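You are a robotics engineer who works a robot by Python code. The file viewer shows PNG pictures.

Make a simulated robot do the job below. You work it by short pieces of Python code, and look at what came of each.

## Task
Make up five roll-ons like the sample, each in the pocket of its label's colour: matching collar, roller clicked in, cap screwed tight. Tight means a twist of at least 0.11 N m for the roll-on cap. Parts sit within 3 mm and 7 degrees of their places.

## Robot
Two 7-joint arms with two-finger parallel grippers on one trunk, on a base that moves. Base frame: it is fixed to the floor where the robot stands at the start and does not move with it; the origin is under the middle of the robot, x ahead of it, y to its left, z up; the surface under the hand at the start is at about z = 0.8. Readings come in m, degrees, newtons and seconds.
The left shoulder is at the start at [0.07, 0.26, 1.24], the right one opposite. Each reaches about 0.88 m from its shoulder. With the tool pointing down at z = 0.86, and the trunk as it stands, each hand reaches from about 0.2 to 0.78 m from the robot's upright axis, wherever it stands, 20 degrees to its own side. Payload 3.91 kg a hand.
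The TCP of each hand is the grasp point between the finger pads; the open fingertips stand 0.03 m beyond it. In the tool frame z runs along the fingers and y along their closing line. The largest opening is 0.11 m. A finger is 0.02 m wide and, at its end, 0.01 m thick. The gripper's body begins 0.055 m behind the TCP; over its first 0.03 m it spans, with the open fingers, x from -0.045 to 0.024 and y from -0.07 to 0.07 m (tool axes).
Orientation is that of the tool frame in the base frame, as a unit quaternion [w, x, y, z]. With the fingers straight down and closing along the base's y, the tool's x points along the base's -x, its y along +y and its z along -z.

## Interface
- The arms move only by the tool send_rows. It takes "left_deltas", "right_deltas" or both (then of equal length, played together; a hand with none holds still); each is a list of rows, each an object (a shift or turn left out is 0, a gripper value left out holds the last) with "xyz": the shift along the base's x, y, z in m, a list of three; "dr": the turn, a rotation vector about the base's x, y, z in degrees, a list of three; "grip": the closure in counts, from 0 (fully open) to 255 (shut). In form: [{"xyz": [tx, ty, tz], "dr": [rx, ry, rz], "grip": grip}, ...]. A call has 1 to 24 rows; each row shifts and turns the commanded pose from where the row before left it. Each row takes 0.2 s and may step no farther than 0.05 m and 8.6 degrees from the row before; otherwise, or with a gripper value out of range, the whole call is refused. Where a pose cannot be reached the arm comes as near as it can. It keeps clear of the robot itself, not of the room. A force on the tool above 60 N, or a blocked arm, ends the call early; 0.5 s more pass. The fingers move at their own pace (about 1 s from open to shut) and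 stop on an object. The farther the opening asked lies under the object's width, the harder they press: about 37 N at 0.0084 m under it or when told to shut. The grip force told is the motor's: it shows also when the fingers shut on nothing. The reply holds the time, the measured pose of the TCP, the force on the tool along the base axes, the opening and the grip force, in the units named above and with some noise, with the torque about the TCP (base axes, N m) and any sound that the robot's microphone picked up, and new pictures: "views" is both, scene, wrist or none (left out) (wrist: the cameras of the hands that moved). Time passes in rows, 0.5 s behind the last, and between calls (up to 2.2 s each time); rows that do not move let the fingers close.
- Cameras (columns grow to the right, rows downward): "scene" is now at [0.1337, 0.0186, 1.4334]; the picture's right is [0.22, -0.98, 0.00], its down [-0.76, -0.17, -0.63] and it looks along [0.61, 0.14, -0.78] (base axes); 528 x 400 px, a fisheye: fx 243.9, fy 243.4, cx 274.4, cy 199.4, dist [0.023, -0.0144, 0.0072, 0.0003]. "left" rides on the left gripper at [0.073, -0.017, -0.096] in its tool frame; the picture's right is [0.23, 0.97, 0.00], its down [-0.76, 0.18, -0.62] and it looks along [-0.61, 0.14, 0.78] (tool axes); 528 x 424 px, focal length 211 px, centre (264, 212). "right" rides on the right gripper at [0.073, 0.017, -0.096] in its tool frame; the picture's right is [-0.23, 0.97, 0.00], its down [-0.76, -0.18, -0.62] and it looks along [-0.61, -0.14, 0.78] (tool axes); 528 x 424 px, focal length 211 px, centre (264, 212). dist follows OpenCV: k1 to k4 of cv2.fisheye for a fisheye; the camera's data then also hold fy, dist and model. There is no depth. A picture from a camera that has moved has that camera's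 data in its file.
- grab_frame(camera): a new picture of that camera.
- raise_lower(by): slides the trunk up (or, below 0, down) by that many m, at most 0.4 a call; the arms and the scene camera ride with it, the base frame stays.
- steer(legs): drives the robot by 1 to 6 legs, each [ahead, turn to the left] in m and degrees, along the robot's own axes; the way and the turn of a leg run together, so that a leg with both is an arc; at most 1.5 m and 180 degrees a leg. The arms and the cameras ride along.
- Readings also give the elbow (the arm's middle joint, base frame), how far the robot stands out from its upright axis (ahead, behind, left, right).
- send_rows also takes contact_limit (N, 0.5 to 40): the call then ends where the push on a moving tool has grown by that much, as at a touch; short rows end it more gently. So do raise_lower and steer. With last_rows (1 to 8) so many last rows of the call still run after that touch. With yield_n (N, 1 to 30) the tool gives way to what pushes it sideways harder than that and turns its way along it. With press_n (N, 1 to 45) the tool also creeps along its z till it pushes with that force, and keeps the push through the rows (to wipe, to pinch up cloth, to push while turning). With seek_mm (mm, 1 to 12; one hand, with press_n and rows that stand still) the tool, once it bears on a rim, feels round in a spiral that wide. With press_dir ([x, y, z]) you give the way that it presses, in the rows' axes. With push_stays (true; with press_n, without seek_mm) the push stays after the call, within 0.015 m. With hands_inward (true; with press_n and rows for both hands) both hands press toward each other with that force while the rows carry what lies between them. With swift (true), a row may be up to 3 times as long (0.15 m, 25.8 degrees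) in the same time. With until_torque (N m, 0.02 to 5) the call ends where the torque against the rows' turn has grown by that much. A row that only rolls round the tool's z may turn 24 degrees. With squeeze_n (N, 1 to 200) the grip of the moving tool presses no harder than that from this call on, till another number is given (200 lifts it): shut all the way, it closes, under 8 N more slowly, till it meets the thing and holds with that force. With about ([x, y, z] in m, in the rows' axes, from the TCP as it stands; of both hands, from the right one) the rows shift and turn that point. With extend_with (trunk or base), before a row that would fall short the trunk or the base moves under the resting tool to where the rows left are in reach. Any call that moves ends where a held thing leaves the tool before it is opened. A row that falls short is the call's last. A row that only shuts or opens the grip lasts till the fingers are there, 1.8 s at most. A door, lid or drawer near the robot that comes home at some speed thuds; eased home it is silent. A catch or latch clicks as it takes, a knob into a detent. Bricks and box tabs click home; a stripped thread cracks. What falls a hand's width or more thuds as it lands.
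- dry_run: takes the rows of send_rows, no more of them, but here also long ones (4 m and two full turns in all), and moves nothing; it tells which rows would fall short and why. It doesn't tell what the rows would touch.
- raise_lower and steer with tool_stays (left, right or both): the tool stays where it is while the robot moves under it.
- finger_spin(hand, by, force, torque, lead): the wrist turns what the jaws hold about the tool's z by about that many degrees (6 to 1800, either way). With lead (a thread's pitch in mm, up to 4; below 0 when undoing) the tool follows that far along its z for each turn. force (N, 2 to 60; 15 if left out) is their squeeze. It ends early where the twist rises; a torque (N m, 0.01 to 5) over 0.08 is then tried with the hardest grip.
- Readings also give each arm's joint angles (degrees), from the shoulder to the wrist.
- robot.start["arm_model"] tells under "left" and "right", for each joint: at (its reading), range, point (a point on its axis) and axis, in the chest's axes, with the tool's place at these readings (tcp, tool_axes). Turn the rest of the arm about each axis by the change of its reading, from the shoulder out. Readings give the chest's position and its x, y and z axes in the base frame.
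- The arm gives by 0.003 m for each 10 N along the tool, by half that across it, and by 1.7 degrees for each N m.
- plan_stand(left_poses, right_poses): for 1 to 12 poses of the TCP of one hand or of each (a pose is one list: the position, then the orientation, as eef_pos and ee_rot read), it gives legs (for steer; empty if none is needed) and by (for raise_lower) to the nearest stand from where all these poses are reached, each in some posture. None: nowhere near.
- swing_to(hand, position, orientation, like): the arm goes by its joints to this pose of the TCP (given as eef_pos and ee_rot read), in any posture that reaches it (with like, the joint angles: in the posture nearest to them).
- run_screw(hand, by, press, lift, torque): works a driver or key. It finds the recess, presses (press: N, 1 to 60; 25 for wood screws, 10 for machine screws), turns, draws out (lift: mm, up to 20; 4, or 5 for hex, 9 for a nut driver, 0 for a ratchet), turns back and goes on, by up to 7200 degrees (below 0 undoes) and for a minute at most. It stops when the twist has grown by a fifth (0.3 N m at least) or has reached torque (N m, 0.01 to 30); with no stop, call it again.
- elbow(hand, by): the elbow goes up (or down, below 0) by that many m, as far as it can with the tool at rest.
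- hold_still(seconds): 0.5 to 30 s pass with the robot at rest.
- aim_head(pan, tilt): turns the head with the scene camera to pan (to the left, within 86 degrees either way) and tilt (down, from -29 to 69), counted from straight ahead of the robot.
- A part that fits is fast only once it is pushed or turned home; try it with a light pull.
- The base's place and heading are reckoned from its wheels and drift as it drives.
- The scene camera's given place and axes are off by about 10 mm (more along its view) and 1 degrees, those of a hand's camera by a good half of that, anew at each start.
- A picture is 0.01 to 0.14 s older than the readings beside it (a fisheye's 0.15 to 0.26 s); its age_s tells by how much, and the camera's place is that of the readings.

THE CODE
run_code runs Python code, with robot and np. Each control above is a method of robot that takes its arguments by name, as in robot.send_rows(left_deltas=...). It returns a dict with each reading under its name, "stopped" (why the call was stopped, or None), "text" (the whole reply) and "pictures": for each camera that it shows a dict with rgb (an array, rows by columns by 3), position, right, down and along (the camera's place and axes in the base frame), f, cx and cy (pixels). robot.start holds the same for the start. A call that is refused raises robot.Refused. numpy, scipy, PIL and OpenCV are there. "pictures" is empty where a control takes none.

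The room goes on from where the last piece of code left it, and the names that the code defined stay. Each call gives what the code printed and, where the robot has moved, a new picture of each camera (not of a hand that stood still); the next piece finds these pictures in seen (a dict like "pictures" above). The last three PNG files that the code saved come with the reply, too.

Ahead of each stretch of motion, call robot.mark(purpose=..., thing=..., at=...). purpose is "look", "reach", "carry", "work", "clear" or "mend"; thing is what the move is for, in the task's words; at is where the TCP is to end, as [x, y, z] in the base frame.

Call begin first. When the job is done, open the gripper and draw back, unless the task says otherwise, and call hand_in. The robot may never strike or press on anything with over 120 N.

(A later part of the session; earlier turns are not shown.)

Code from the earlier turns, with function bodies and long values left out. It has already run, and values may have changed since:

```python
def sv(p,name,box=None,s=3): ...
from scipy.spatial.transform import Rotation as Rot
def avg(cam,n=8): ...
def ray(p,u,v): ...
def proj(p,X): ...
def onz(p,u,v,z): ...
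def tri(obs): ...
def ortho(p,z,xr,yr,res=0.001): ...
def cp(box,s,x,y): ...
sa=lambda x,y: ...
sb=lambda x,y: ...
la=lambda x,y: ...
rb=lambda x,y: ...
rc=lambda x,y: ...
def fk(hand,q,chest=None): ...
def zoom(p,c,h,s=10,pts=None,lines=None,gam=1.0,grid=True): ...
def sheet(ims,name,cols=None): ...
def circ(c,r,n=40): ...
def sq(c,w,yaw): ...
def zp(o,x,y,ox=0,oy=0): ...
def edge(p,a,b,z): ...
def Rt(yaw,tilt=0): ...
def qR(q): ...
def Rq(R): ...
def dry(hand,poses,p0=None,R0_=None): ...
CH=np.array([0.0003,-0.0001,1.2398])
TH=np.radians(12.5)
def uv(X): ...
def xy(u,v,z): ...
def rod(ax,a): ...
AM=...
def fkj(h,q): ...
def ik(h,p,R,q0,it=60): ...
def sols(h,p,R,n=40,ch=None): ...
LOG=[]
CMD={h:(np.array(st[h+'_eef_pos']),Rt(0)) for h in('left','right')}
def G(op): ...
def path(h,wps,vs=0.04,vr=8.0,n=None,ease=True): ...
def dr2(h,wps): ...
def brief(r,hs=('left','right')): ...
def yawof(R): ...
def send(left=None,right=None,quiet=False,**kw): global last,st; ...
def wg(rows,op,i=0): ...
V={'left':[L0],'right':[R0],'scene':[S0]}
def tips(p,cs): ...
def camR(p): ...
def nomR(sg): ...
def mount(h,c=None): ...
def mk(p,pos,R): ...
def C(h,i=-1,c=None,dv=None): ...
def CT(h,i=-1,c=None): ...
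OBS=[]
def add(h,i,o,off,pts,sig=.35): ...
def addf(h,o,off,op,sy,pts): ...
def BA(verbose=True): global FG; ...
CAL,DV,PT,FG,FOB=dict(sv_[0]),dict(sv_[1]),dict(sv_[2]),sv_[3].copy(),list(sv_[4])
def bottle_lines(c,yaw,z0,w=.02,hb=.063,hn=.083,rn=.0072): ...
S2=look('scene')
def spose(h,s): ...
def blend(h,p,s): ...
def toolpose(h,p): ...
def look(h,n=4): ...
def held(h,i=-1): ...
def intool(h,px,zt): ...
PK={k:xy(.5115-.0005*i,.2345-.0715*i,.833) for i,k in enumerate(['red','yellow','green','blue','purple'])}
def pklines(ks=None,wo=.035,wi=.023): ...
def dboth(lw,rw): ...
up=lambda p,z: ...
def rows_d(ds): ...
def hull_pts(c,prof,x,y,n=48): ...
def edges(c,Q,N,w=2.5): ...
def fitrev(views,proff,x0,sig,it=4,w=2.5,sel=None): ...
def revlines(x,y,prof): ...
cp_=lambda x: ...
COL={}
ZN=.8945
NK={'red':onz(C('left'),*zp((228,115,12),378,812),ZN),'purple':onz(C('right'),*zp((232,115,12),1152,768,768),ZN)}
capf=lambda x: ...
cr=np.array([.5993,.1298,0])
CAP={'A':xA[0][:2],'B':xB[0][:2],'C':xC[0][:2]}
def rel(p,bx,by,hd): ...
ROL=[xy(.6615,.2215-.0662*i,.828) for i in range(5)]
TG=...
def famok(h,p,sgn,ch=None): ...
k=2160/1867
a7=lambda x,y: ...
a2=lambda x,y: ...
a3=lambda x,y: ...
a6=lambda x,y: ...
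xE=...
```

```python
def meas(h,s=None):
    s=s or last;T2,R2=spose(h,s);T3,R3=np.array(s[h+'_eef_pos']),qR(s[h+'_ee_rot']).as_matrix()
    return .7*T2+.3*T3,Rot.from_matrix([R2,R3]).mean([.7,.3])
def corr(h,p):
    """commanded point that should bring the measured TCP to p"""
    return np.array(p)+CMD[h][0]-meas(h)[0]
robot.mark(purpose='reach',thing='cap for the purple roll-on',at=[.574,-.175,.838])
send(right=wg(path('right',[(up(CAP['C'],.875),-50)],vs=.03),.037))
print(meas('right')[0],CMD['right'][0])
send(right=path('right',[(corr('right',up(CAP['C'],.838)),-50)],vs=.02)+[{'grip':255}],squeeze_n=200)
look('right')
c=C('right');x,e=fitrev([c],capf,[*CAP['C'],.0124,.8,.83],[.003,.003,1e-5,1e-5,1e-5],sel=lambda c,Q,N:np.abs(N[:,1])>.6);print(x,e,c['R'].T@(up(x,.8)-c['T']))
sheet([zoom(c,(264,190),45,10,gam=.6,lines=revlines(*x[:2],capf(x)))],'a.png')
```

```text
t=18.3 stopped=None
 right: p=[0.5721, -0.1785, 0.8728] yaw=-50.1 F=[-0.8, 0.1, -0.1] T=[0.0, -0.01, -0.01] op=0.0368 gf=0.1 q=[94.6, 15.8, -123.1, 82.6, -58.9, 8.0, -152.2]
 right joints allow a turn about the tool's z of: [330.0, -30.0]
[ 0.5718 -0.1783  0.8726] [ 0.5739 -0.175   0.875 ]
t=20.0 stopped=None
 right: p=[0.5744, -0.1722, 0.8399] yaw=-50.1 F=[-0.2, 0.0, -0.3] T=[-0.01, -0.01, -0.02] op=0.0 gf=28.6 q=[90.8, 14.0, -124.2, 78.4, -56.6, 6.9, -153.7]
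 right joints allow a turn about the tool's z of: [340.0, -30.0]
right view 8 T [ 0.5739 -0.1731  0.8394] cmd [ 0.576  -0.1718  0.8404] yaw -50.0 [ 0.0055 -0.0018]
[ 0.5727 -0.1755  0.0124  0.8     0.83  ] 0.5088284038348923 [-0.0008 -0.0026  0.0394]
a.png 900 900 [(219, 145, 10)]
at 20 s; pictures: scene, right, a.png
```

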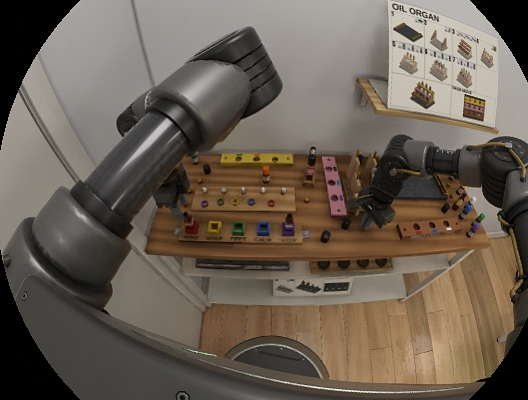

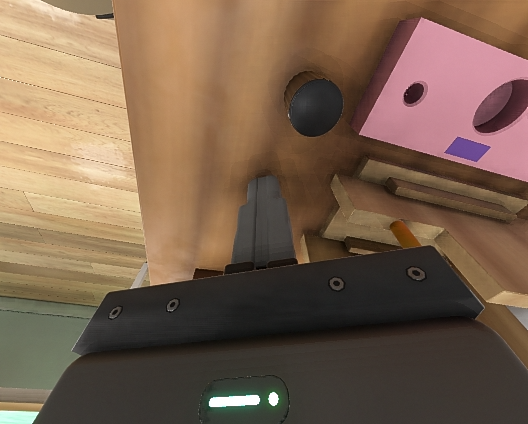

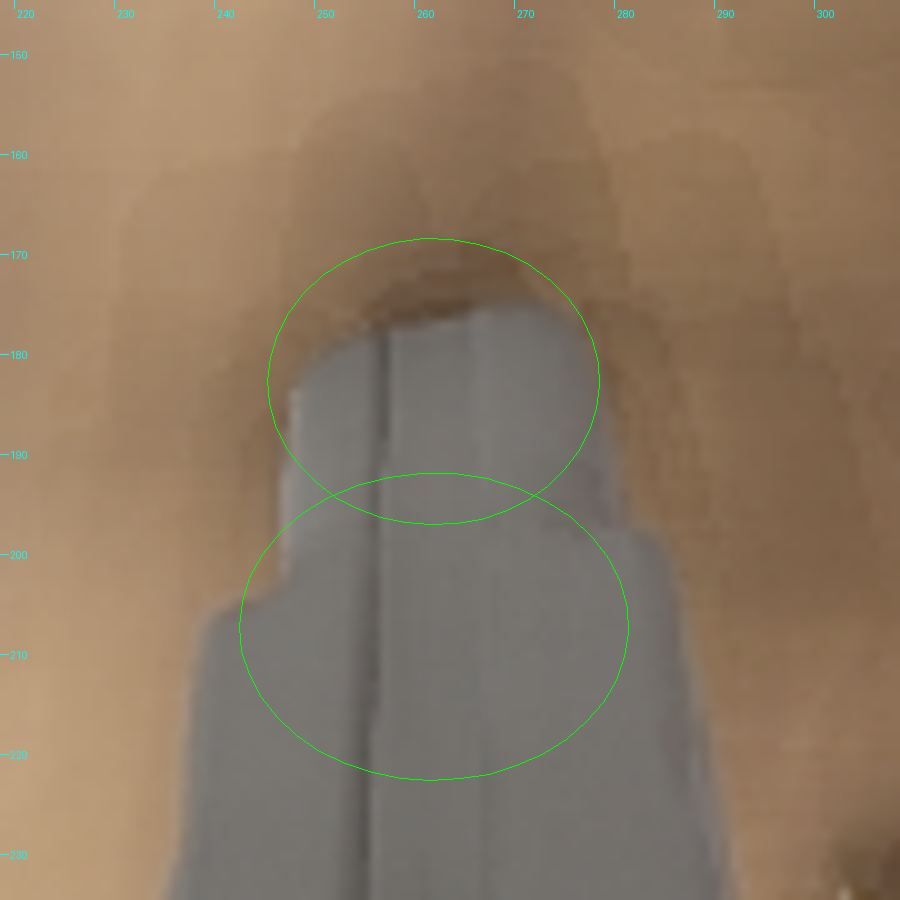

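```python
print(LOG[-2]['text'][:1200]);print('-----');print(LOG[-1]['text'][:1500])
c=C('right');p0=onz(c,316,108,.83)
xC2=fitrev([c],capf,[*p0[:2],.0124,.8,.83],[.005,.005,.002,1e-4,.005],it=6,w=4);print(xC2,c['R'].T@(up(xC2[0],.8)-c['T']))
sheet([zoom(C('right',7),(267,160),45,10,gam=.6,lines=revlines(*CAP['C'],[(.0124,.8),(.0124,.83)])),zoom(c,(320,110),50,9,gam=.6,lines=revlines(*xC2[0][:2],capf(xC2[0])))],'b.png')
S3=look('scene');sv(S3,'c.png',(300,180,420,260),10)
```

```text
t: 18.3
left_eef_pos: [0.449, 0.3428, 0.9408]
left_ee_rot: [-0.002, 0.627, 0.779, -0.001]
left_ft_force: [0.9, 0.5, 0.1]
left_torque: [0.0, -0.02, 0.0]
left_opening: 0.0402
left_grip_force: 0.1
left_joint angles: [103.2, -23.7, 118.3, 117.9, 64.2, 0.6, 101.2]
left_elbow: [0.4226, 0.1324, 1.3085]
right_eef_pos: [0.5721, -0.1785, 0.8728]
right_ee_rot: [0.003, 0.423, 0.906, 0.0]
right_ft_force: [-0.8, 0.1, -0.1]
right_torque: [0.0, -0.01, -0.01]
right_opening: 0.0368
right_grip_force: 0.1
right_joint angles: [94.6, 15.8, -123.1, 82.6, -58.9, 8.0, -152.2]
right_elbow: [0.4435, -0.3396, 1.2575]
right joints allow a turn about the tool's z of: [330.0, -30.0]
trunk travel left (down, up): [-0.751, 0.189]
robot x, y, heading: [0.0006, 0.0032, 0.4]
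stands out: [0.63, 0.284, 0.438, 0.419]
chest position: [-0.0002, -0.0009, 1.2405]
chest axes: [[1.0, 0.0, -0.0001], [0.0, 1.0, 0.0], [0.0001, 0.0, 1.0]]
head pan, tilt: [12.5, 51.1]
-----
t: 20.0
left_eef_pos: [0.449, 0.3429, 0.9408]
left_ee_rot: [-0.002, 0.627, 0.779, -0.001]
left_ft_force: [0.5, 0.3, 0.7]
left_torque: [0.01, -0.01, -0.01]
left_opening: 0.0402
left_grip_force: 0.0
left_joint angles: [103.2, -23.7, 118.3, 117.9, 64.2, 0.6, 101.2]
left_elbow: [0.4226, 0.1324, 1.3085]
right_eef_pos: [0.5744, -0.1722, 0.8399]
right_ee_rot: [0.003, 0.423, 0.906, 0.0]
right_ft_force: [-0.2, 0.0, -0.3]
right_torque: [-0.01, -0.01, -0.02]
right_opening: 0.0
right_grip_force: 28.6
right_joint angles: [90.8, 14.0, -124.2, 78.4, -56.6, 6.9, -153.7]
right_elbow: [0.4445, -0.3266, 1.2313]
right joints allow a turn about the tool's z of: [340.0, -30.0]
trunk travel left (down, up): [-0.751, 0.189]
robot x, y, heading: [0.0006, 0.0032, 0.4]
stands out: [0.633, 0.284, 0.438, 0.408]
chest position: [-0.0002, -0.0009, 1.2404]
chest axes: [[1.0, 0.0, -0.0002], [0.0, 1.0, 0.0], [0.0002, 0.0, 1.0]]
head pan, tilt: [12.5, 51.1]
(array([ 0.569 , -0.1123,  0.0125,  0.8   ,  0.8297]), np.float64(0.08161453448161637)) [0.0499 0.0352 0.0393]
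b.png 900 900 [(222, 115, 10), (270, 60, 9)]
at 20 s; pictures: b.png, c.png
```

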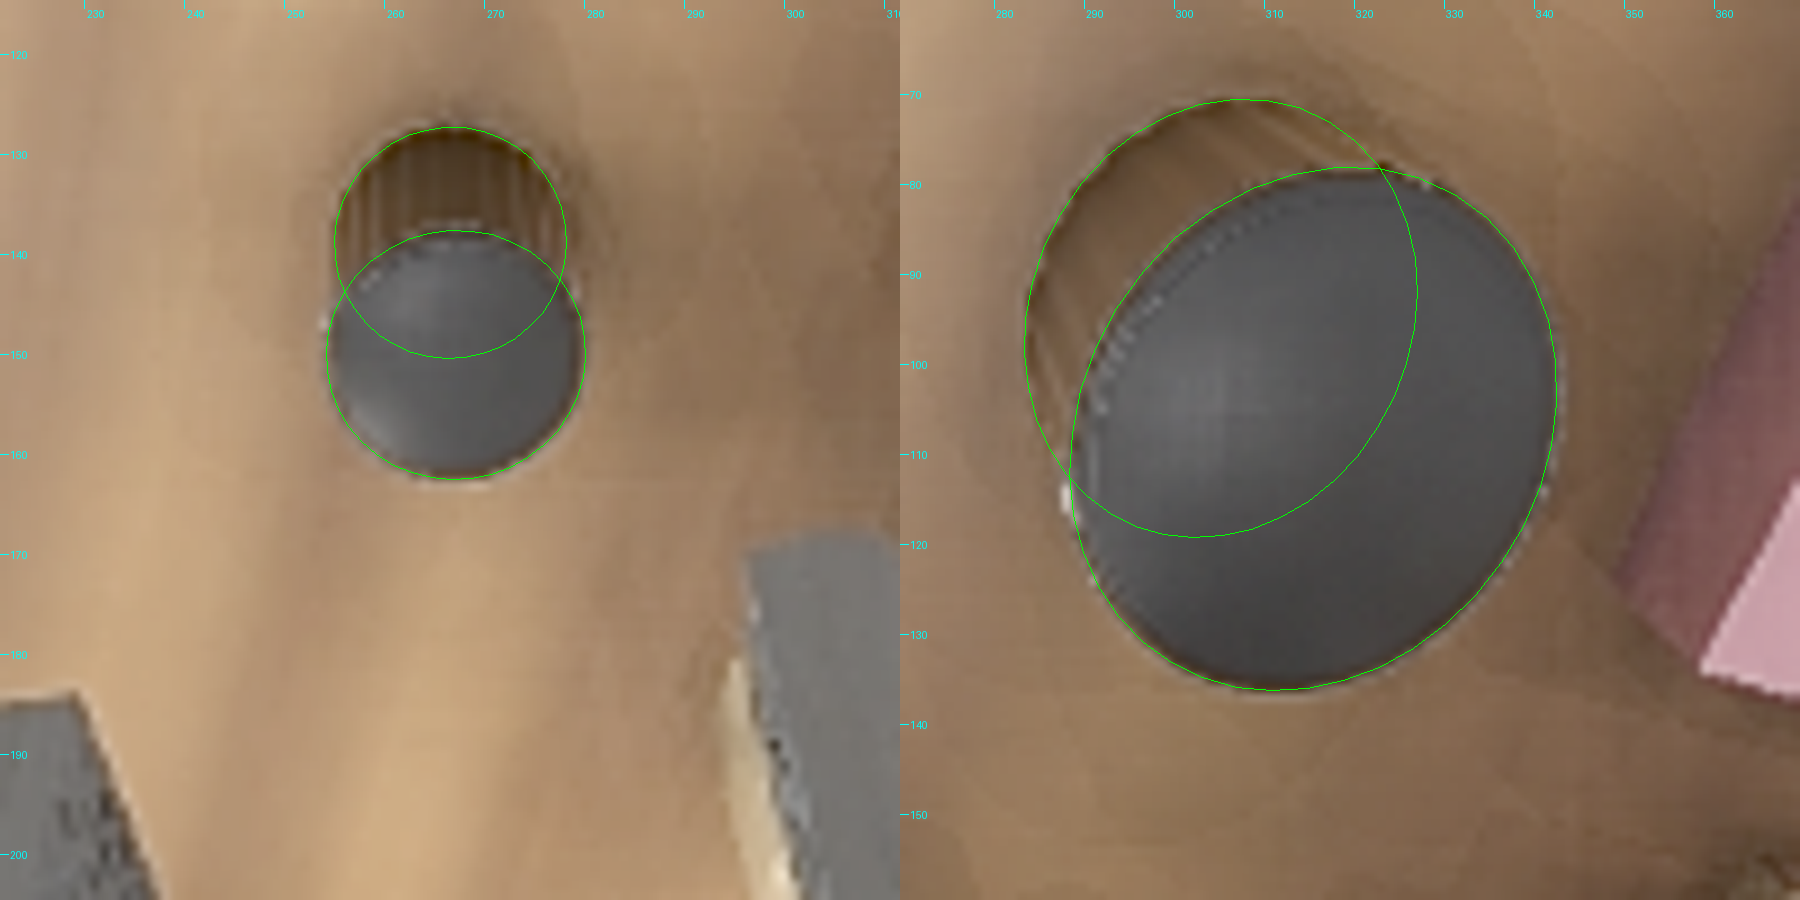

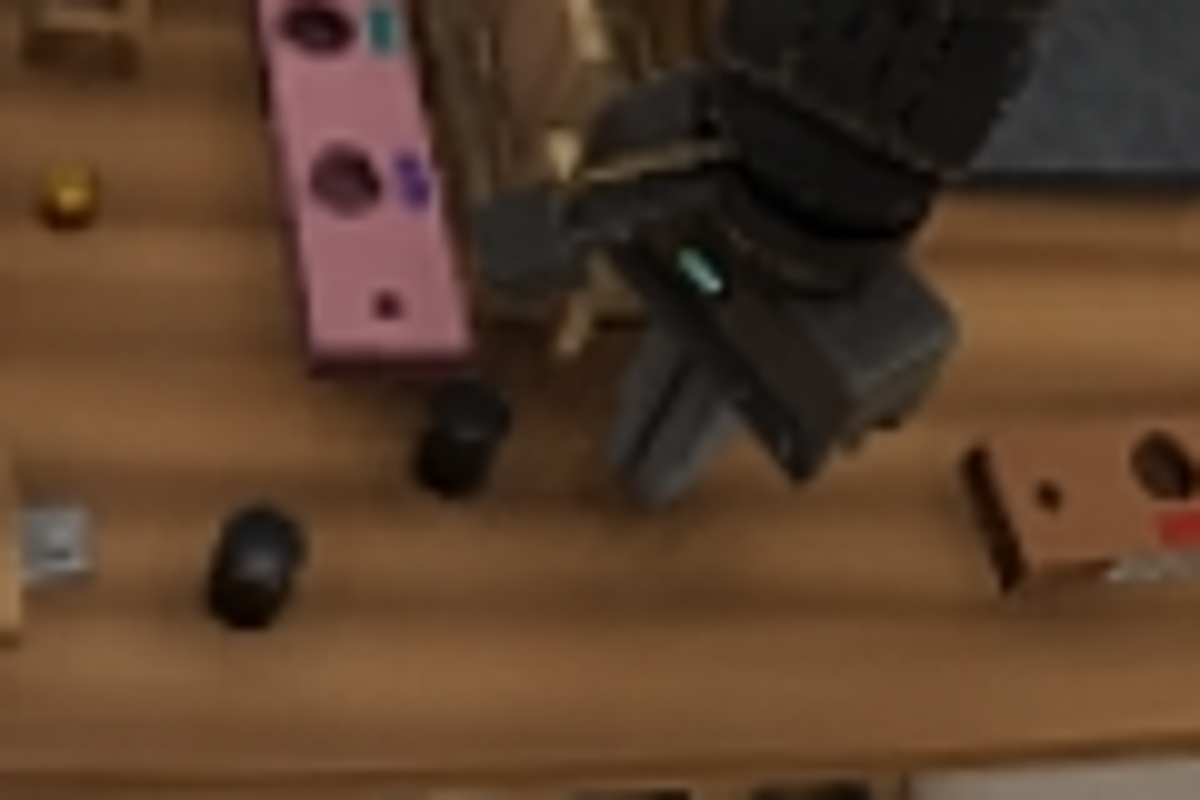

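```python
CAP['C']=xC2[0][:2]
robot.mark(purpose='mend',thing='cap that slipped from the fingers',at=[.569,-.112,.84])
rows=wg(path('right',[([.575,-.168,.875],-48),(up(CAP['C'],.885),-31),(up(CAP['C'],.868),-31)],vs=.025,vr=6),.037)
send(right=rows);look('right')
c=C('right');x,e=fitrev([c],capf,[*CAP['C'],.0124,.8,.83],[.003,.003,1e-5,1e-5,1e-5]);print(x,e,c['R'].T@(up(x,.8)-c['T']))
sheet([zoom(c,(280,180),70,7,gam=.6,lines=revlines(*x[:2],capf(x)))],'a.png')
```

```text
t=21.7 stopped=None
 right: p=[0.5683, -0.1123, 0.8669] yaw=-30.9 F=[-0.5, 0.3, -0.2] T=[-0.03, 0.03, 0.03] op=0.037 gf=0.0 q=[94.4, 7.0, -124.7, 79.3, -56.9, 10.0, -165.1]
 right joints allow a turn about the tool's z of: [350.0, -20.0]
right view 9 T [ 0.5679 -0.1132  0.8674] cmd [ 0.569  -0.1123  0.868 ] yaw -30.9 [0.0053 0.0001]
[ 0.5688 -0.1122  0.0124  0.8     0.83  ] 0.1249726208667966 [-0.      0.0011  0.0674]
a.png 980 980 [(210, 110, 7)]
at 22 s; pictures: scene, right, a.png
```

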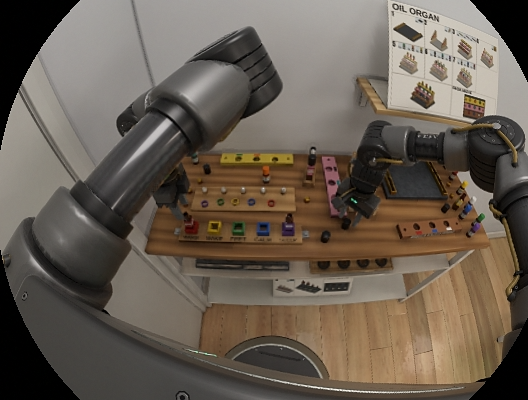

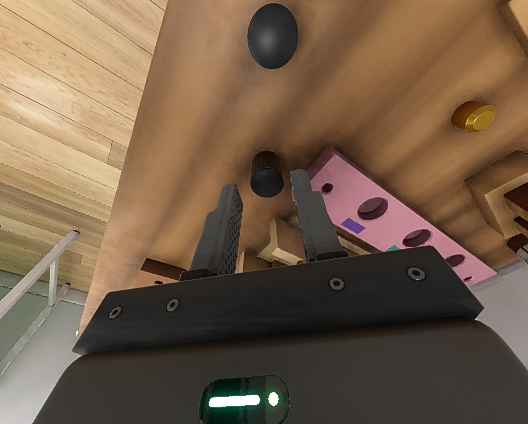

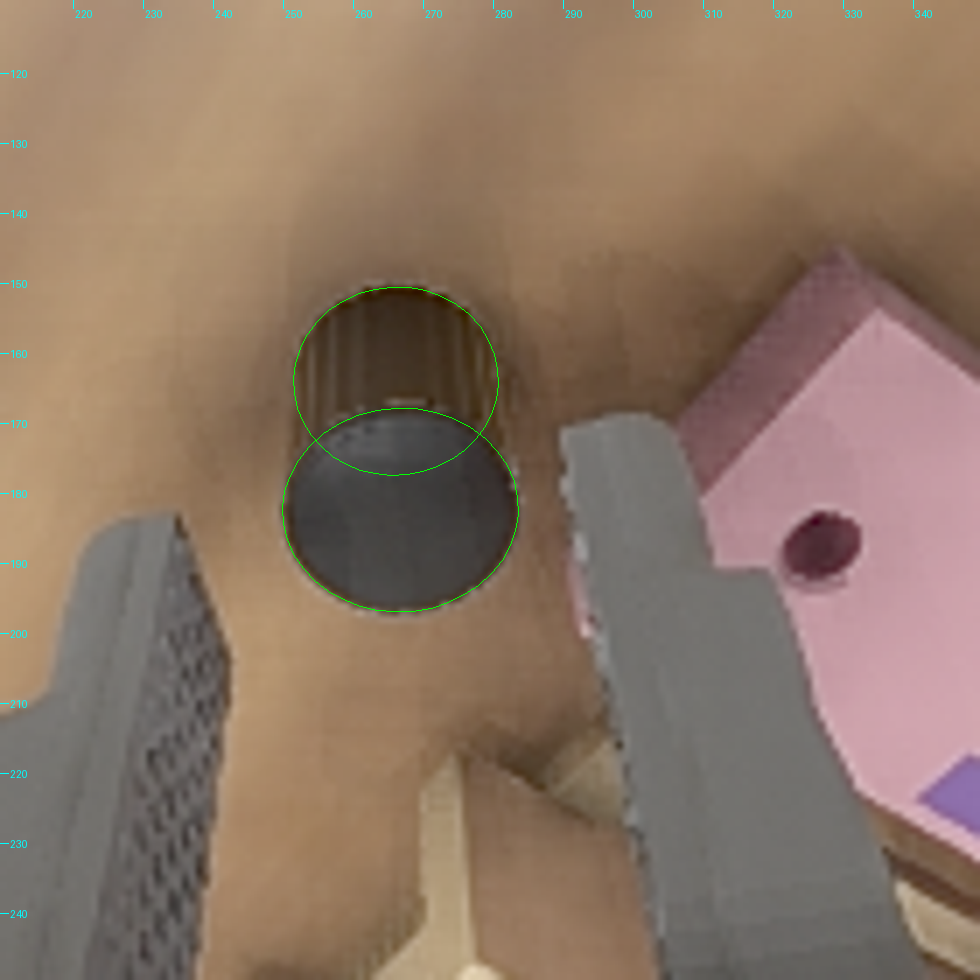

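```python
d=c['R']@[0,.0008,0];d[2]=0
r=send(right=rows_d([d+[0,0,-.005]]+[[0,0,-.005]]*4+[[0,0,-.004]]),contact_limit=3);look('right')
c=C('right');x,e=fitrev([c],capf,[*CAP['C'],.0124,.8,.83],[.003,.003,1e-5,1e-5,1e-5]);off=c['R'].T@(up(x,.8)-c['T']);print(x,e,off)
z1=zoom(c,(264,195),50,8,gam=.6,lines=revlines(*x[:2],capf(x)))
if not r['stopped'] and np.abs(off[:2]).max()<.0025:
    send(right=[{'grip':255}],squeeze_n=10);look('right');c=C('right')
    x,e=fitrev([c],capf,[*CAP['C'],.0124,.8,.83],[.003,.003,1e-5,1e-5,1e-5],sel=lambda c,Q,N:np.abs(N[:,1])>.6);print(x,e,c['R'].T@(up(x,.8)-c['T']))
sheet([z1,zoom(c,(264,195),50,8,gam=.6,lines=revlines(*x[:2],capf(x)))],'a.png')
```

```text
t=23.4 stopped=None
 right: p=[0.5678, -0.1109, 0.8369] yaw=-30.9 F=[0.2, -0.6, -0.4] T=[0.0, 0.02, 0.05] op=0.037 gf=0.0 q=[91.0, 5.8, -126.0, 76.1, -55.0, 8.8, -166.3]
 right joints allow a turn about the tool's z of: [350.0, -10.0]
right view 10 T [ 0.5674 -0.1112  0.8365] cmd [ 0.5694 -0.1116  0.839 ] yaw -30.8 [0.0052 0.0004]
[ 0.5687 -0.1114  0.0124  0.8     0.83  ] 0.1791373628817997 [-0.001   0.0003  0.0365]
t=24.7 stopped=None
 right: p=[0.568, -0.1109, 0.837] yaw=-30.9 F=[0.3, 0.8, 0.6] T=[0.03, 0.0, 0.0] op=0.0239 gf=7.6 q=[91.0, 5.8, -126.1, 76.0, -55.0, 8.9, -166.4]
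 left_mean force: [0.11, -0.16, 0.1]
 right_mean force: [-0.18, 0.15, 0.17]
 right joints allow a turn about the tool's z of: [350.0, -10.0]
right view 11 T [ 0.5677 -0.1117  0.8364] cmd [ 0.5694 -0.1116  0.839 ] yaw -30.8 [ 0.0047 -0.0004]
[ 0.569  -0.1126  0.0124  0.8     0.83  ] 0.2334777645353283 [-0.0015 -0.0002  0.0364]
a.png 800 800 [(214, 145, 8), (214, 145, 8)]
at 25 s; pictures: scene, right, a.png
```

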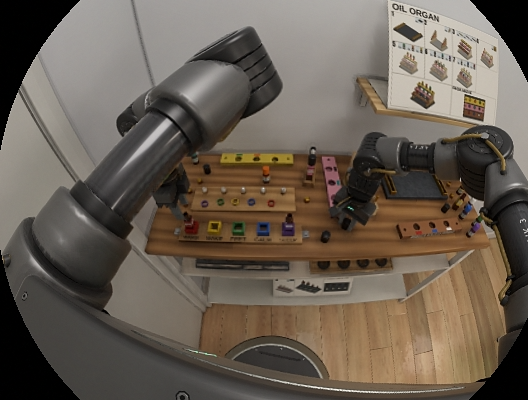

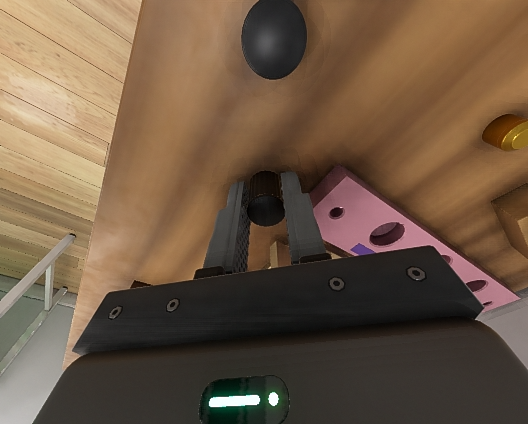

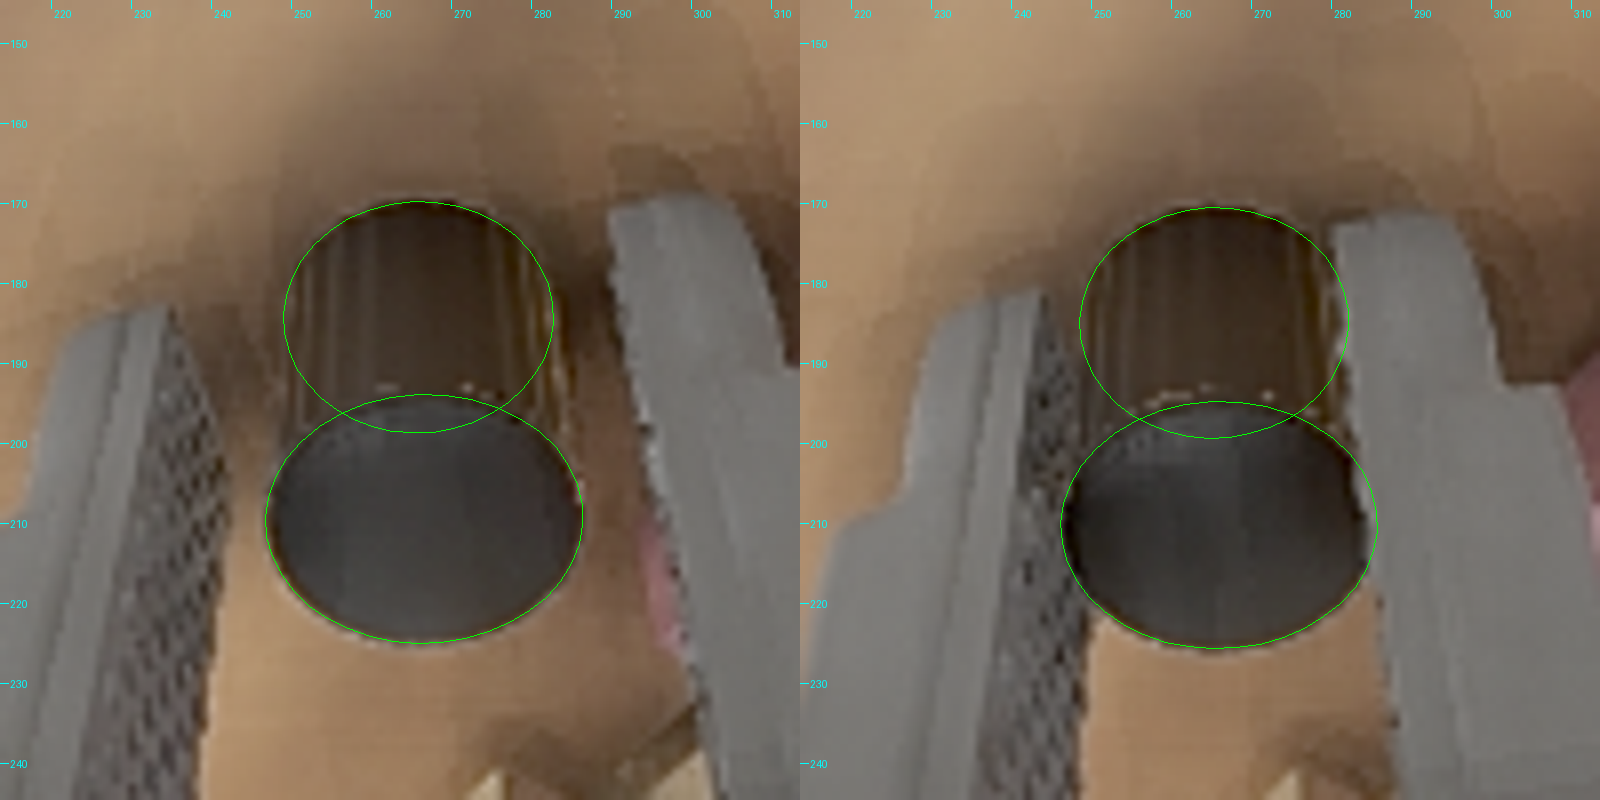

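```python
def capintool(h,zb,x0=(0,0),i=-1):
    """fit a held cap in the tool frame (flipped so z is up)"""
    c=CT(h,i);F=np.diag([1,-1,-1.]);c=mk(c,F@c['position'],F@camR(c))
    x,e=fitrev([c],capf,[x0[0],-x0[1],.0124,-zb,-zb+.03],[.003,.003,1e-5,1e-5,1e-5],sel=lambda c,Q,N:np.abs(N[:,1])>.6)
    return np.array([x[0],-x[1],zb]),e,zoom(c,(264,195),45,8,gam=.6,lines=revlines(*x[:2],capf(x)))
HC={'right':capintool('right',.0364)[0]};print(HC)
robot.mark(purpose='carry',thing='cap for the purple roll-on',at=[.53,-.15,.96])
send(right=path('right',[([.567,-.113,.89],-32),([.53,-.15,.96],-45)]));look('right')
a,e,z=capintool('right',.0364,HC['right']);print(a,e);sheet([z],'a.png')
```

```text
{'right': array([-0.0015, -0.0001,  0.0364])}
t=26.1 stopped=None
 right: p=[0.528, -0.1499, 0.9594] yaw=-44.9 F=[-0.1, -0.4, 0.2] T=[0.0, -0.01, -0.01] op=0.0239 gf=7.6 q=[104.1, 17.2, -117.7, 98.7, -64.9, 9.3, -144.7]
 right joints allow a turn about the tool's z of: [320.0, -30.0]
right view 12 T [ 0.5286 -0.15    0.9591] cmd [ 0.53 -0.15  0.96] yaw -44.9 [ 0.0092 -0.0015]
[-0.0015 -0.0001  0.0364] 0.16149165502840807
a.png 720 720 [(219, 150, 8)]
at 26 s; pictures: scene, right, a.png
```

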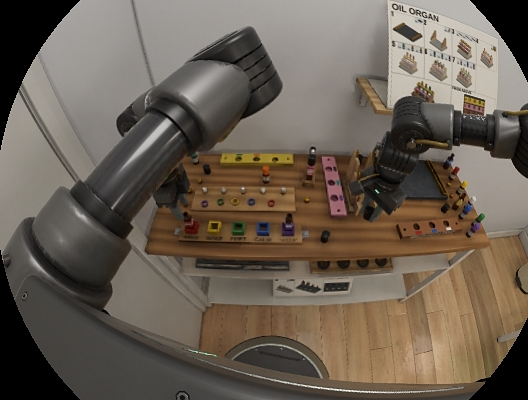

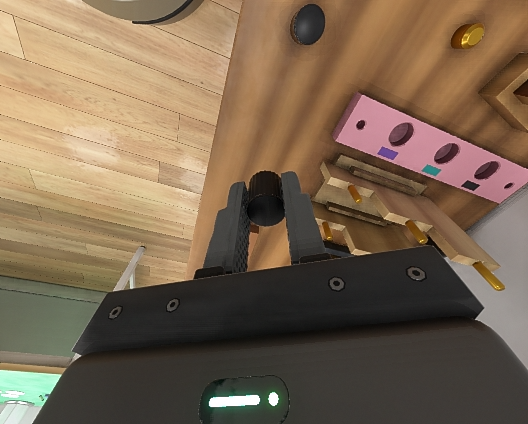

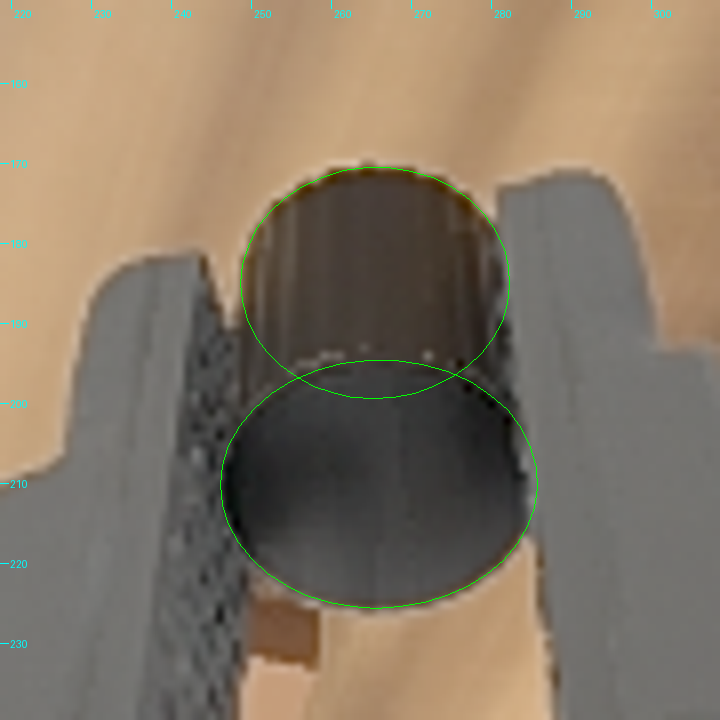

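```python
hd=-39;s=''
for k,p in TG.items():
    a=rel(p,0,0,hd);t=dr2('left',[([.47,.42,.95],-85),(up(a,.97),-85),(a-[0,0,.01],-85)])
    s+=f" {k}:{'ok' if t.startswith('every') else t.split('short by')[1][:6]}"
print(s)
def resync(r):
    global last,CH;last=r;LOG.append(r);CH=np.array(r['chest position'])
    for h in('left','right'):
        T,R=meas(h,r);CMD[h]=(T,Rt(yawof(R)))
if s.count('ok')==len(TG):
    robot.mark(purpose='reach',thing='red collar',at=[.599,.130,.84])
    r=robot.steer(legs=[[0,hd]]);resync(r);brief(r);print(r['robot x, y, heading'],r['chest position'],r['chest axes'])
    look('left');sv(C('left'),'a.png',(0,0,528,290),3)
```

```text
redp:ok yelp:ok grp: 0.008 blp:ok pup:ok redc:ok puc:ok r1:ok r5:ok capA:ok capB: 0.012 grb:ok
at 26 s; pictures: scene
```

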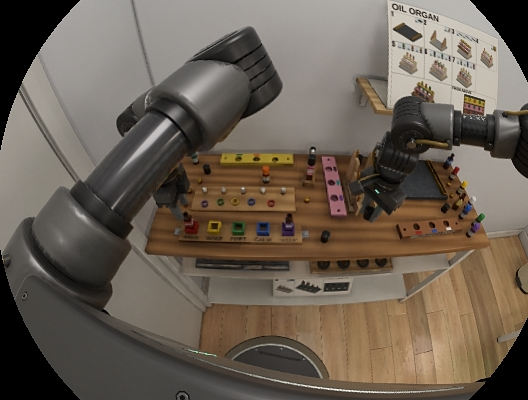

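```python
for hd,dz in[(-39,0),(-42,0),(-45,0),(-39,.05),(-42,.05),(-45,.05),(-42,.09)]:
    s=''
    for k,p in TG.items():
        if k in('puc','r1','redc','blp'):continue
        zt=.965 if k[-1]=='p' else .93
        a=rel(p,0,0,hd)-[0,0,dz];t=dr2('left',[([.47,.42,.95],-85),(up(a,zt-dz),-85),(a-[0,0,.01],-85)])
        s+=f" {k}:{'ok' if t.startswith('every') else t.split('(row')[1].split(' m and')[0]}"
    print(hd,dz,s)
```

```text
-39 0  redp:ok yelp:ok grp: 2: joint 4 at its end (1 is at the shoulder); short by 0.007 pup:ok r5:ok capA:ok capB:ok grb:ok
-42 0  redp:ok yelp:ok grp: 2: joint 4 at its end (1 is at the shoulder); short by 0.019 pup:ok r5:ok capA:ok capB:ok grb:ok
-45 0  redp:ok yelp:ok grp: 2: joint 4 at its end (1 is at the shoulder); short by 0.026 pup:ok r5:ok capA:ok capB:ok grb:ok
-39 0.05  redp:ok yelp:ok grp:ok pup:ok r5:ok capA:ok capB:ok grb:ok
-42 0.05  redp:ok yelp:ok grp:ok pup:ok r5:ok capA:ok capB:ok grb:ok
-45 0.05  redp:ok yelp:ok grp:ok pup:ok r5:ok capA:ok capB:ok grb:ok
-42 0.09  redp:ok yelp:ok grp:ok pup:ok r5:ok capA:ok capB:ok grb:ok
at 26 s; pictures: scene
```

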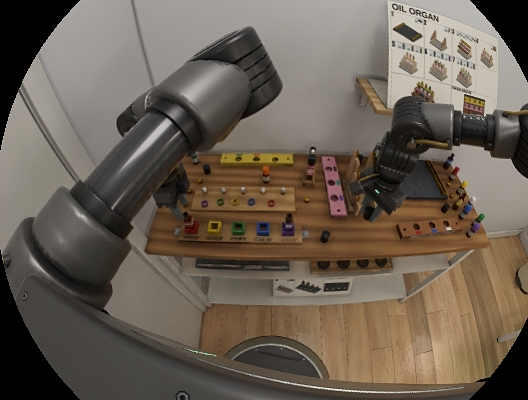

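```python
hd=-39;fw=-.04;bx,by=fw*np.cos(np.radians(hd/2)),fw*np.sin(np.radians(hd/2));s=''
for k,p in TG.items():
    zt=.975 if k[-1]=='p' else .94
    a=rel(p,bx,by,hd);t=dr2('left',[([.47,.42,.95],-85),(up(a,zt),-85),(a-[0,0,.01],-85)])
    s+=f" {k}:{'ok' if t.startswith('every') else t.split('(row')[1].split(' m and')[0]}"
print(s)
if s.count('ok')==len(TG):
    robot.mark(purpose='reach',thing='red collar',at=[.599,.130,.84])
    r=robot.steer(legs=[[fw,hd]]);resync(r);brief(r);print(r['robot x, y, heading'],r['chest position'],r['chest axes'])
    look('left');sv(C('left'),'a.png',(0,0,528,290),3)
```

```text
redp:ok yelp:ok grp:ok blp:ok pup:ok redc:ok puc:ok r1:ok r5:ok capA:ok capB:ok grb:ok
t=29.7 stopped=None
 left: p=[0.5268, -0.0022, 0.9404] yaw=-116.4 F=[0.5, -0.2, -0.6] T=[0.03, -0.02, -0.02] op=0.0402 gf=0.1 q=[110.9, -18.9, 131.2, 118.6, 51.2, 2.7, 99.2]
 right: p=[0.2805, -0.4348, 0.9579] yaw=-84.2 F=[-0.1, -0.1, -0.1] T=[-0.02, -0.01, 0.0] op=0.0239 gf=7.5 q=[104.1, 17.2, -117.7, 98.6, -65.1, 9.5, -144.3]
[-0.0344, 0.0156, -39.0] [-0.0365, 0.0117, 1.2405] [[0.7786, -0.6275, -0.0002], [0.6275, 0.7786, 0.0005], [-0.0002, -0.0005, 1.0]]
left view 7 T [ 0.5271 -0.0027  0.9407] cmd [ 0.5274 -0.0025  0.9407] yaw -116.4 [-0.0019  0.003 ]
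at 30 s; pictures: scene, right, left, a.png
```

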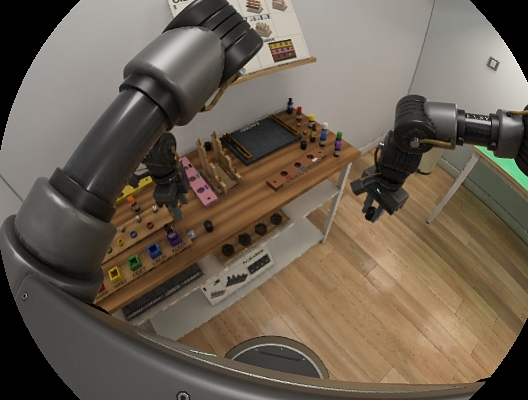

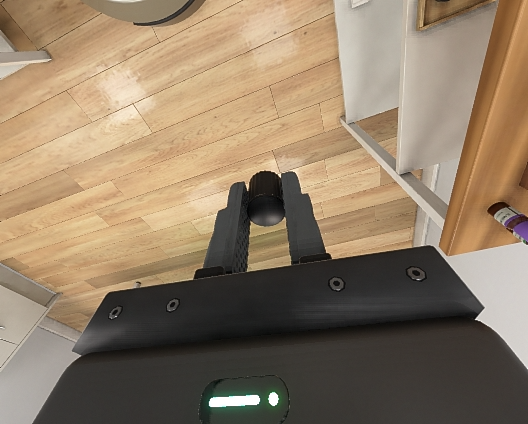

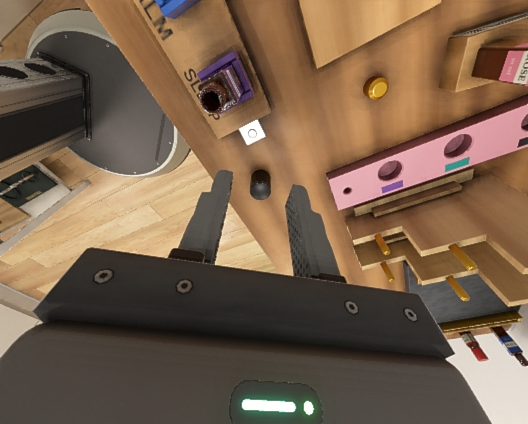

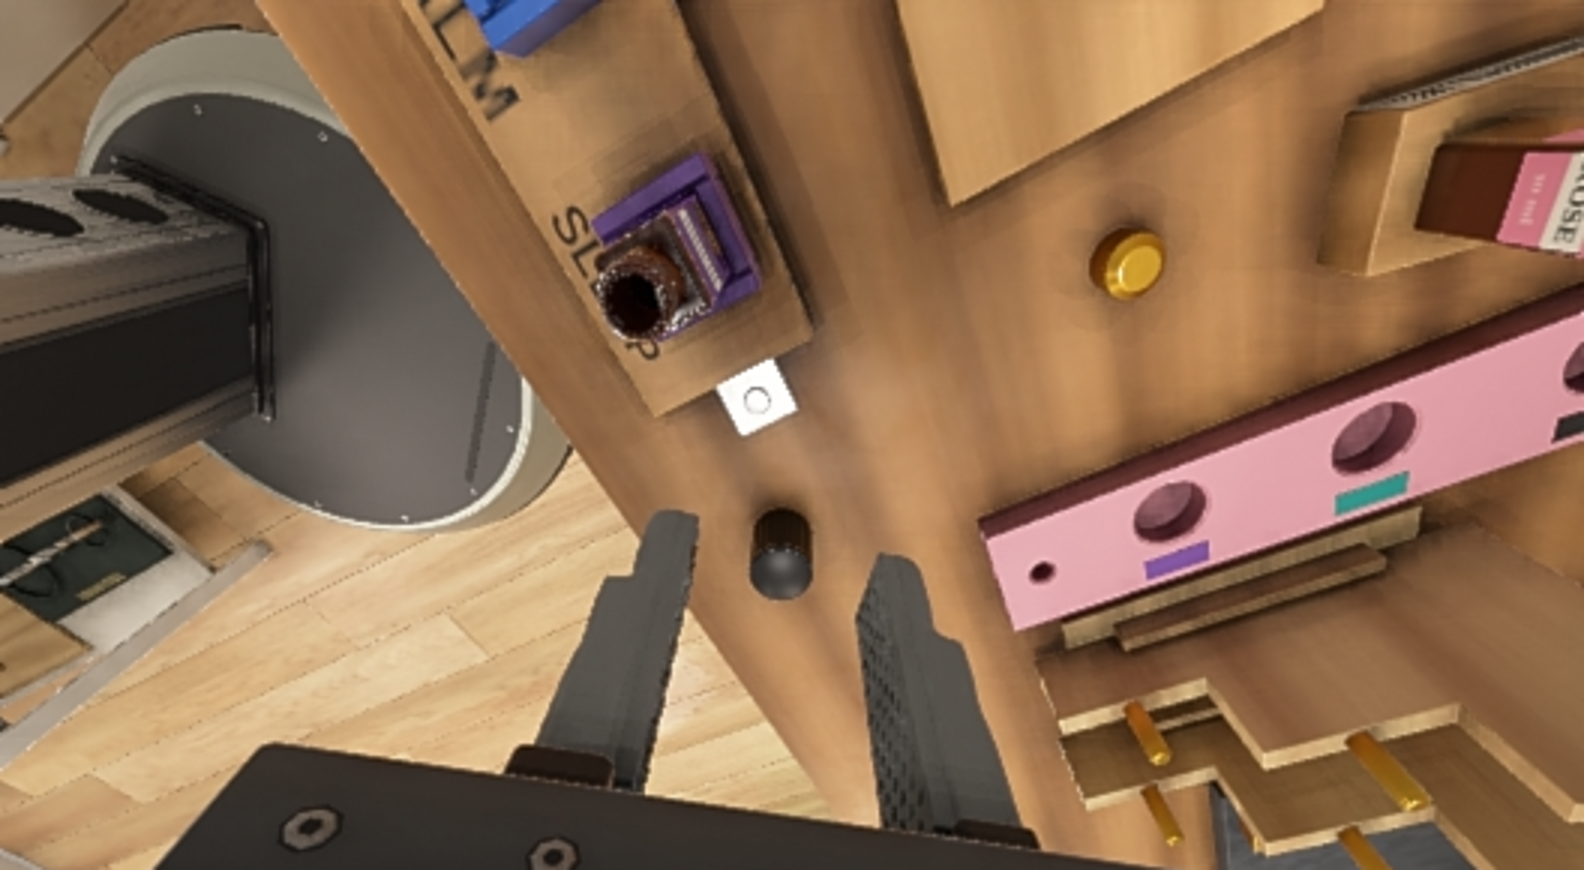

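```python
ORG=np.zeros(2)
def uv(X): X=np.asarray(X)[...,:2]-ORG; return np.stack([X[...,0]*np.cos(TH)+X[...,1]*np.sin(TH),-X[...,0]*np.sin(TH)+X[...,1]*np.cos(TH)],-1)
def xy(u,v,z): return np.array([ORG[0]+u*np.cos(TH)-v*np.sin(TH),ORG[1]+u*np.sin(TH)+v*np.cos(TH),z])
COL={k:np.array([*p,.815]) for k,p in dict(purple=(.5492,.3404),green=(.5682,.2912),yellow=(.579,.2436),blue=(.5903,.1926),red=(.5993,.1298)).items()}
BOT={'green':np.array([.632,.4653,.8]),'yellow':np.array([.744,-.571,.8]),'blue':np.array([.99,-.595,.8])};BYAW={'green':38.}
CAP['D']=np.array([.720,-.511])
def rigid(A,B,w=None):
    A=np.array(A)[:,:2];B=np.array(B)[:,:2];a=A.mean(0);b=B.mean(0);H=(A-a).T@(B-b);th=np.arctan2(H[0,1]-H[1,0],H[0,0]+H[1,1])
    M=np.array([[np.cos(th),-np.sin(th)],[np.sin(th),np.cos(th)]]);t=b-M@a;print('dth',np.degrees(th),'shift at pts',(b-a)*1e3,'res mm',np.round((A@M.T+t-B)*1e3,1).tolist());return th,t
def shift_world(th,t,keep):
    global ORG,TH
    M=np.array([[np.cos(th),-np.sin(th),0],[np.sin(th),np.cos(th),0],[0,0,1]])
    def f(p): p=np.array(p,float);p[:2]=M[:2,:2]@p[:2]+t;return p
    for D in(PT,PK,NK,COL,CAP,BOT):
        for k in D: D[k]=f(D[k])
    for i in range(5): ROL[i]=f(ROL[i])
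    for k in BYAW: BYAW[k]+=np.degrees(th)
    for h in('left','right'):
        for p in V[h][:keep[h]]: p['T0']=f(p['T0']);p['R0']=M@p['R0']
    ORG=f(ORG);TH+=th
c=C('left');A=[];B=[]
for n,q in dict(trFR=(951,205),kh1=(1042,572),kb1=(1169,511),kb2=(1374,437),kteal=(1372,493),kpur=(1177,560)).items():
    z=.807 if n=='trFR' else .818
    old=np.mean([onz(C(o[1],o[2]),*o[3],z) for o in OBS if o[0]==n and o[1:3]!=('left',0)],0)
    A.append(old);B.append(onz(c,*cp((0,0),3,*q),z));print(n,old,(B[-1]-old)*1e3)
x,e=fitrev([c],capf,[*onz(c,*cp((0,0),3,781,567),.83)[:2],.0124,.8,.83],[.005,.005,1e-5,1e-5,1e-5]);print('capB',x,CAP['B'],e)
A.append(up(CAP['B'],0));B.append(up(x,0))
n_=onz(c,*cp((0,0),3,633,302),ZN);print(n_,NK['purple'])
th,t=rigid(A,B)
```

```text
trFR [0.5894 0.0488 0.807 ] [ 0.847  -0.8084  0.    ]
kh1 [ 0.6131 -0.0845  0.818 ] [1.2083 0.0336 0.    ]
kb1 [ 0.6595 -0.0683  0.818 ] [1.5721 1.0358 0.    ]
kb2 [ 0.7258 -0.0535  0.818 ] [1.6748 0.1609 0.    ]
kteal [ 0.7322 -0.076   0.818 ] [ 1.3497 -0.6713  0.    ]
kpur [ 0.6655 -0.0908  0.818 ] [ 1.4199 -0.1129  0.    ]
capB [ 0.5124 -0.0533  0.0124  0.8     0.83  ] [ 0.5113 -0.0527] 0.1021474167320917
[0.5104 0.0567 0.8945] [0.5086 0.0577 0.8945]
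dth 0.1664834535749983 shift at pts [ 1.3052 -0.1418] res mm [[0.2, 0.5], [0.2, -0.3], [-0.2, -1.1], [-0.4, -0.1], [0.0, 0.8], [-0.0, 0.0], [0.2, 0.1]]
at 30 s; pictures: none, as the robot has not moved
```

```python
shift_world(th,t,{'left':7,'right':13})
NK['purple']=(NK['purple']+n_)/2
YL=-116.4
def ringfit(h,p,i=-1,sel=None):
    c=C(h,i);x,e=fitrev([c],cp_,[p[0],p[1],.0114,.807,.815],[.003,.003,1e-5,1e-5,1e-5],sel=sel,it=5,w=3);return x,e
def toolof(h,p,i=-1): c=C(h,i);return c['R'].T@(np.array(p)-c['T'])
robot.mark(purpose='reach',thing='red collar',at=[*COL['red'][:2],.8385])
send(wg(path('left',[([.565,.06,.94],YL),(up(COL['red'],.89),YL),(up(COL['red'],.865),YL)],vs=.035),.036));look('left')
x,e=ringfit('left',COL['red']);print(x,e,COL['red'],toolof('left',up(x,.807)))
sheet([zoom(C('left'),(262,165),50,9,gam=.8,lines=revlines(*x[:2],cp_(x)))],'a.png')
```

```text
t=31.5 stopped=None
 left: p=[0.5994, 0.1309, 0.8633] yaw=-116.4 F=[0.1, 0.2, -0.8] T=[0.02, 0.02, 0.0] op=0.0361 gf=0.0 q=[98.4, 3.9, 127.5, 104.9, 51.0, -0.7, 86.9]
 left joints allow a turn about the tool's z of: [260.0, -90.0]
left view 8 T [0.5985 0.1321 0.8639] cmd [0.6001 0.1295 0.865 ] yaw -116.4 [-0.002   0.0041]
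[0.5987 0.1296 0.0114 0.807  0.815 ] 0.07715164703024868 [0.6001 0.1295 0.815 ] [-0.0023  0.0016  0.0569]
a.png 900 900 [(212, 115, 9)]
at 32 s; pictures: scene, left, a.png
```

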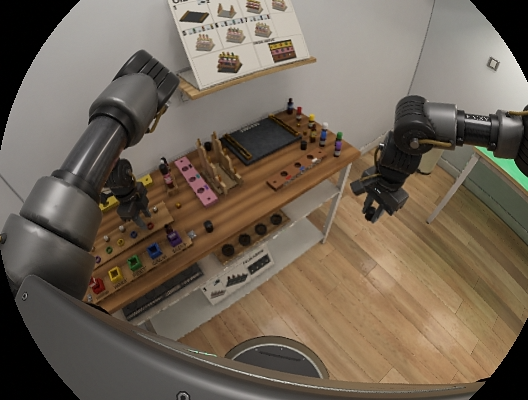

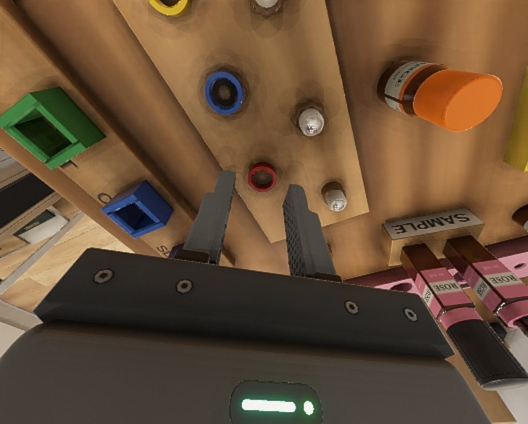

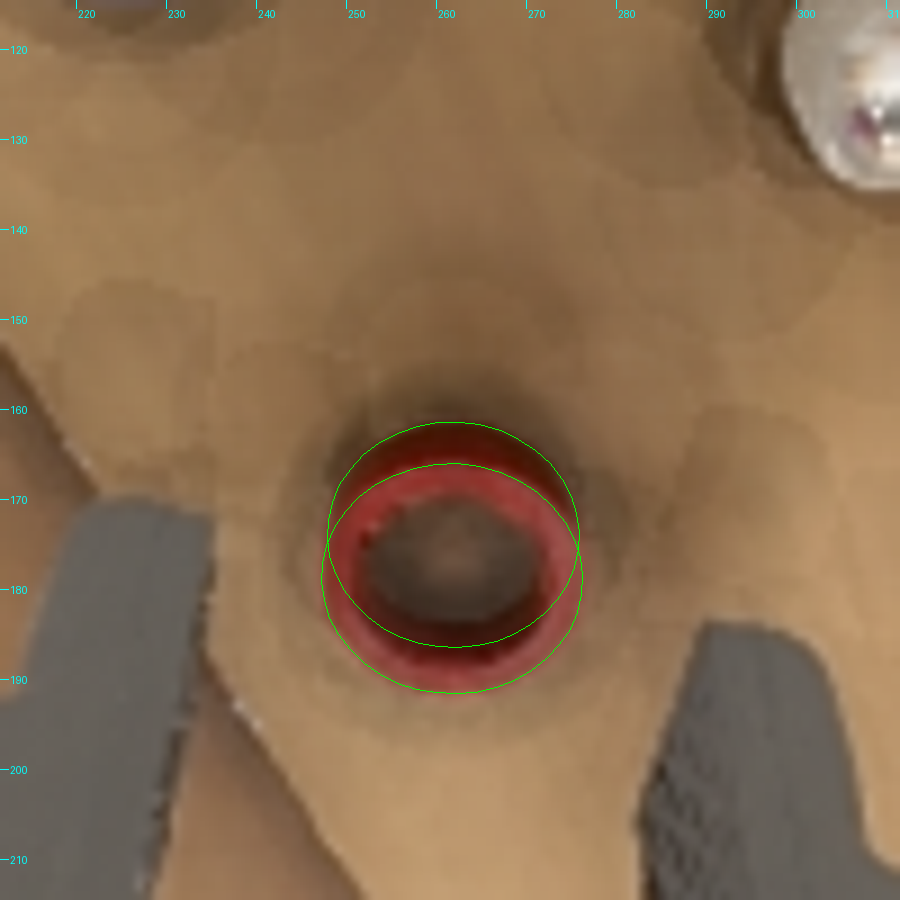

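```python
def lower(h,target,limit=3,step=.005,T=None,ncor=1,**kw):
    T=C(h)['T'] if T is None else T
    d=np.array(target)-T;n=max(1,int(np.ceil(abs(d[2])/step-1e-6)))
    ds=[[d[0]/ncor*(i<ncor),d[1]/ncor*(i<ncor),d[2]/n] for i in range(n)]
    if limit: kw['contact_limit']=limit
    return send(**{h:rows_d(ds)},**kw)
FL=np.diag([1,-1,-1.])
def toolcam(h,i=-1): c=CT(h,i);return mk(c,FL@c['position'],FL@camR(c))
def ringintool(h,zb,x0=(0,0),i=-1):
    c=toolcam(h,i)
    x,e=fitrev([c],cp_,[x0[0],-x0[1],.0114,-zb,-zb+.008],[.003,.003,1e-5,1e-5,1e-5],sel=lambda c,Q,N:np.abs(N[:,1])>.55)
    return np.array([x[0],-x[1],zb]),e,zoom(c,(262,190),40,10,gam=.7,lines=revlines(*x[:2],cp_(x)))
r=lower('left',up(x,.839))
if not r['stopped']:
    send([{'grip':255}],squeeze_n=8);look('left')
    HR,e,z=ringintool('left',C('left')['T'][2]-.807);print(HR,e);sheet([z],'a.png')
```

```text
t=33.5 stopped=stopped in row 5 (left hand): the force on the tool changed by as much as was asked; the commanded pose now lies on the row's line, as far along as the tool got
 left: p=[0.5978, 0.1288, 0.8374] yaw=-116.4 F=[-1.2, 0.4, 0.4] T=[0.02, -0.02, -0.03] op=0.0361 gf=0.1 q=[93.9, 2.7, 126.4, 102.4, 53.2, -3.3, 89.8]
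 left joints allow a turn about the tool's z of: [270.0, -90.0]
 stopped in row 5 (left hand): the force on the tool changed by as much as was asked; the commanded pose now lies on the row's line, as far along as the tool got
at 33 s; pictures: scene, left
```

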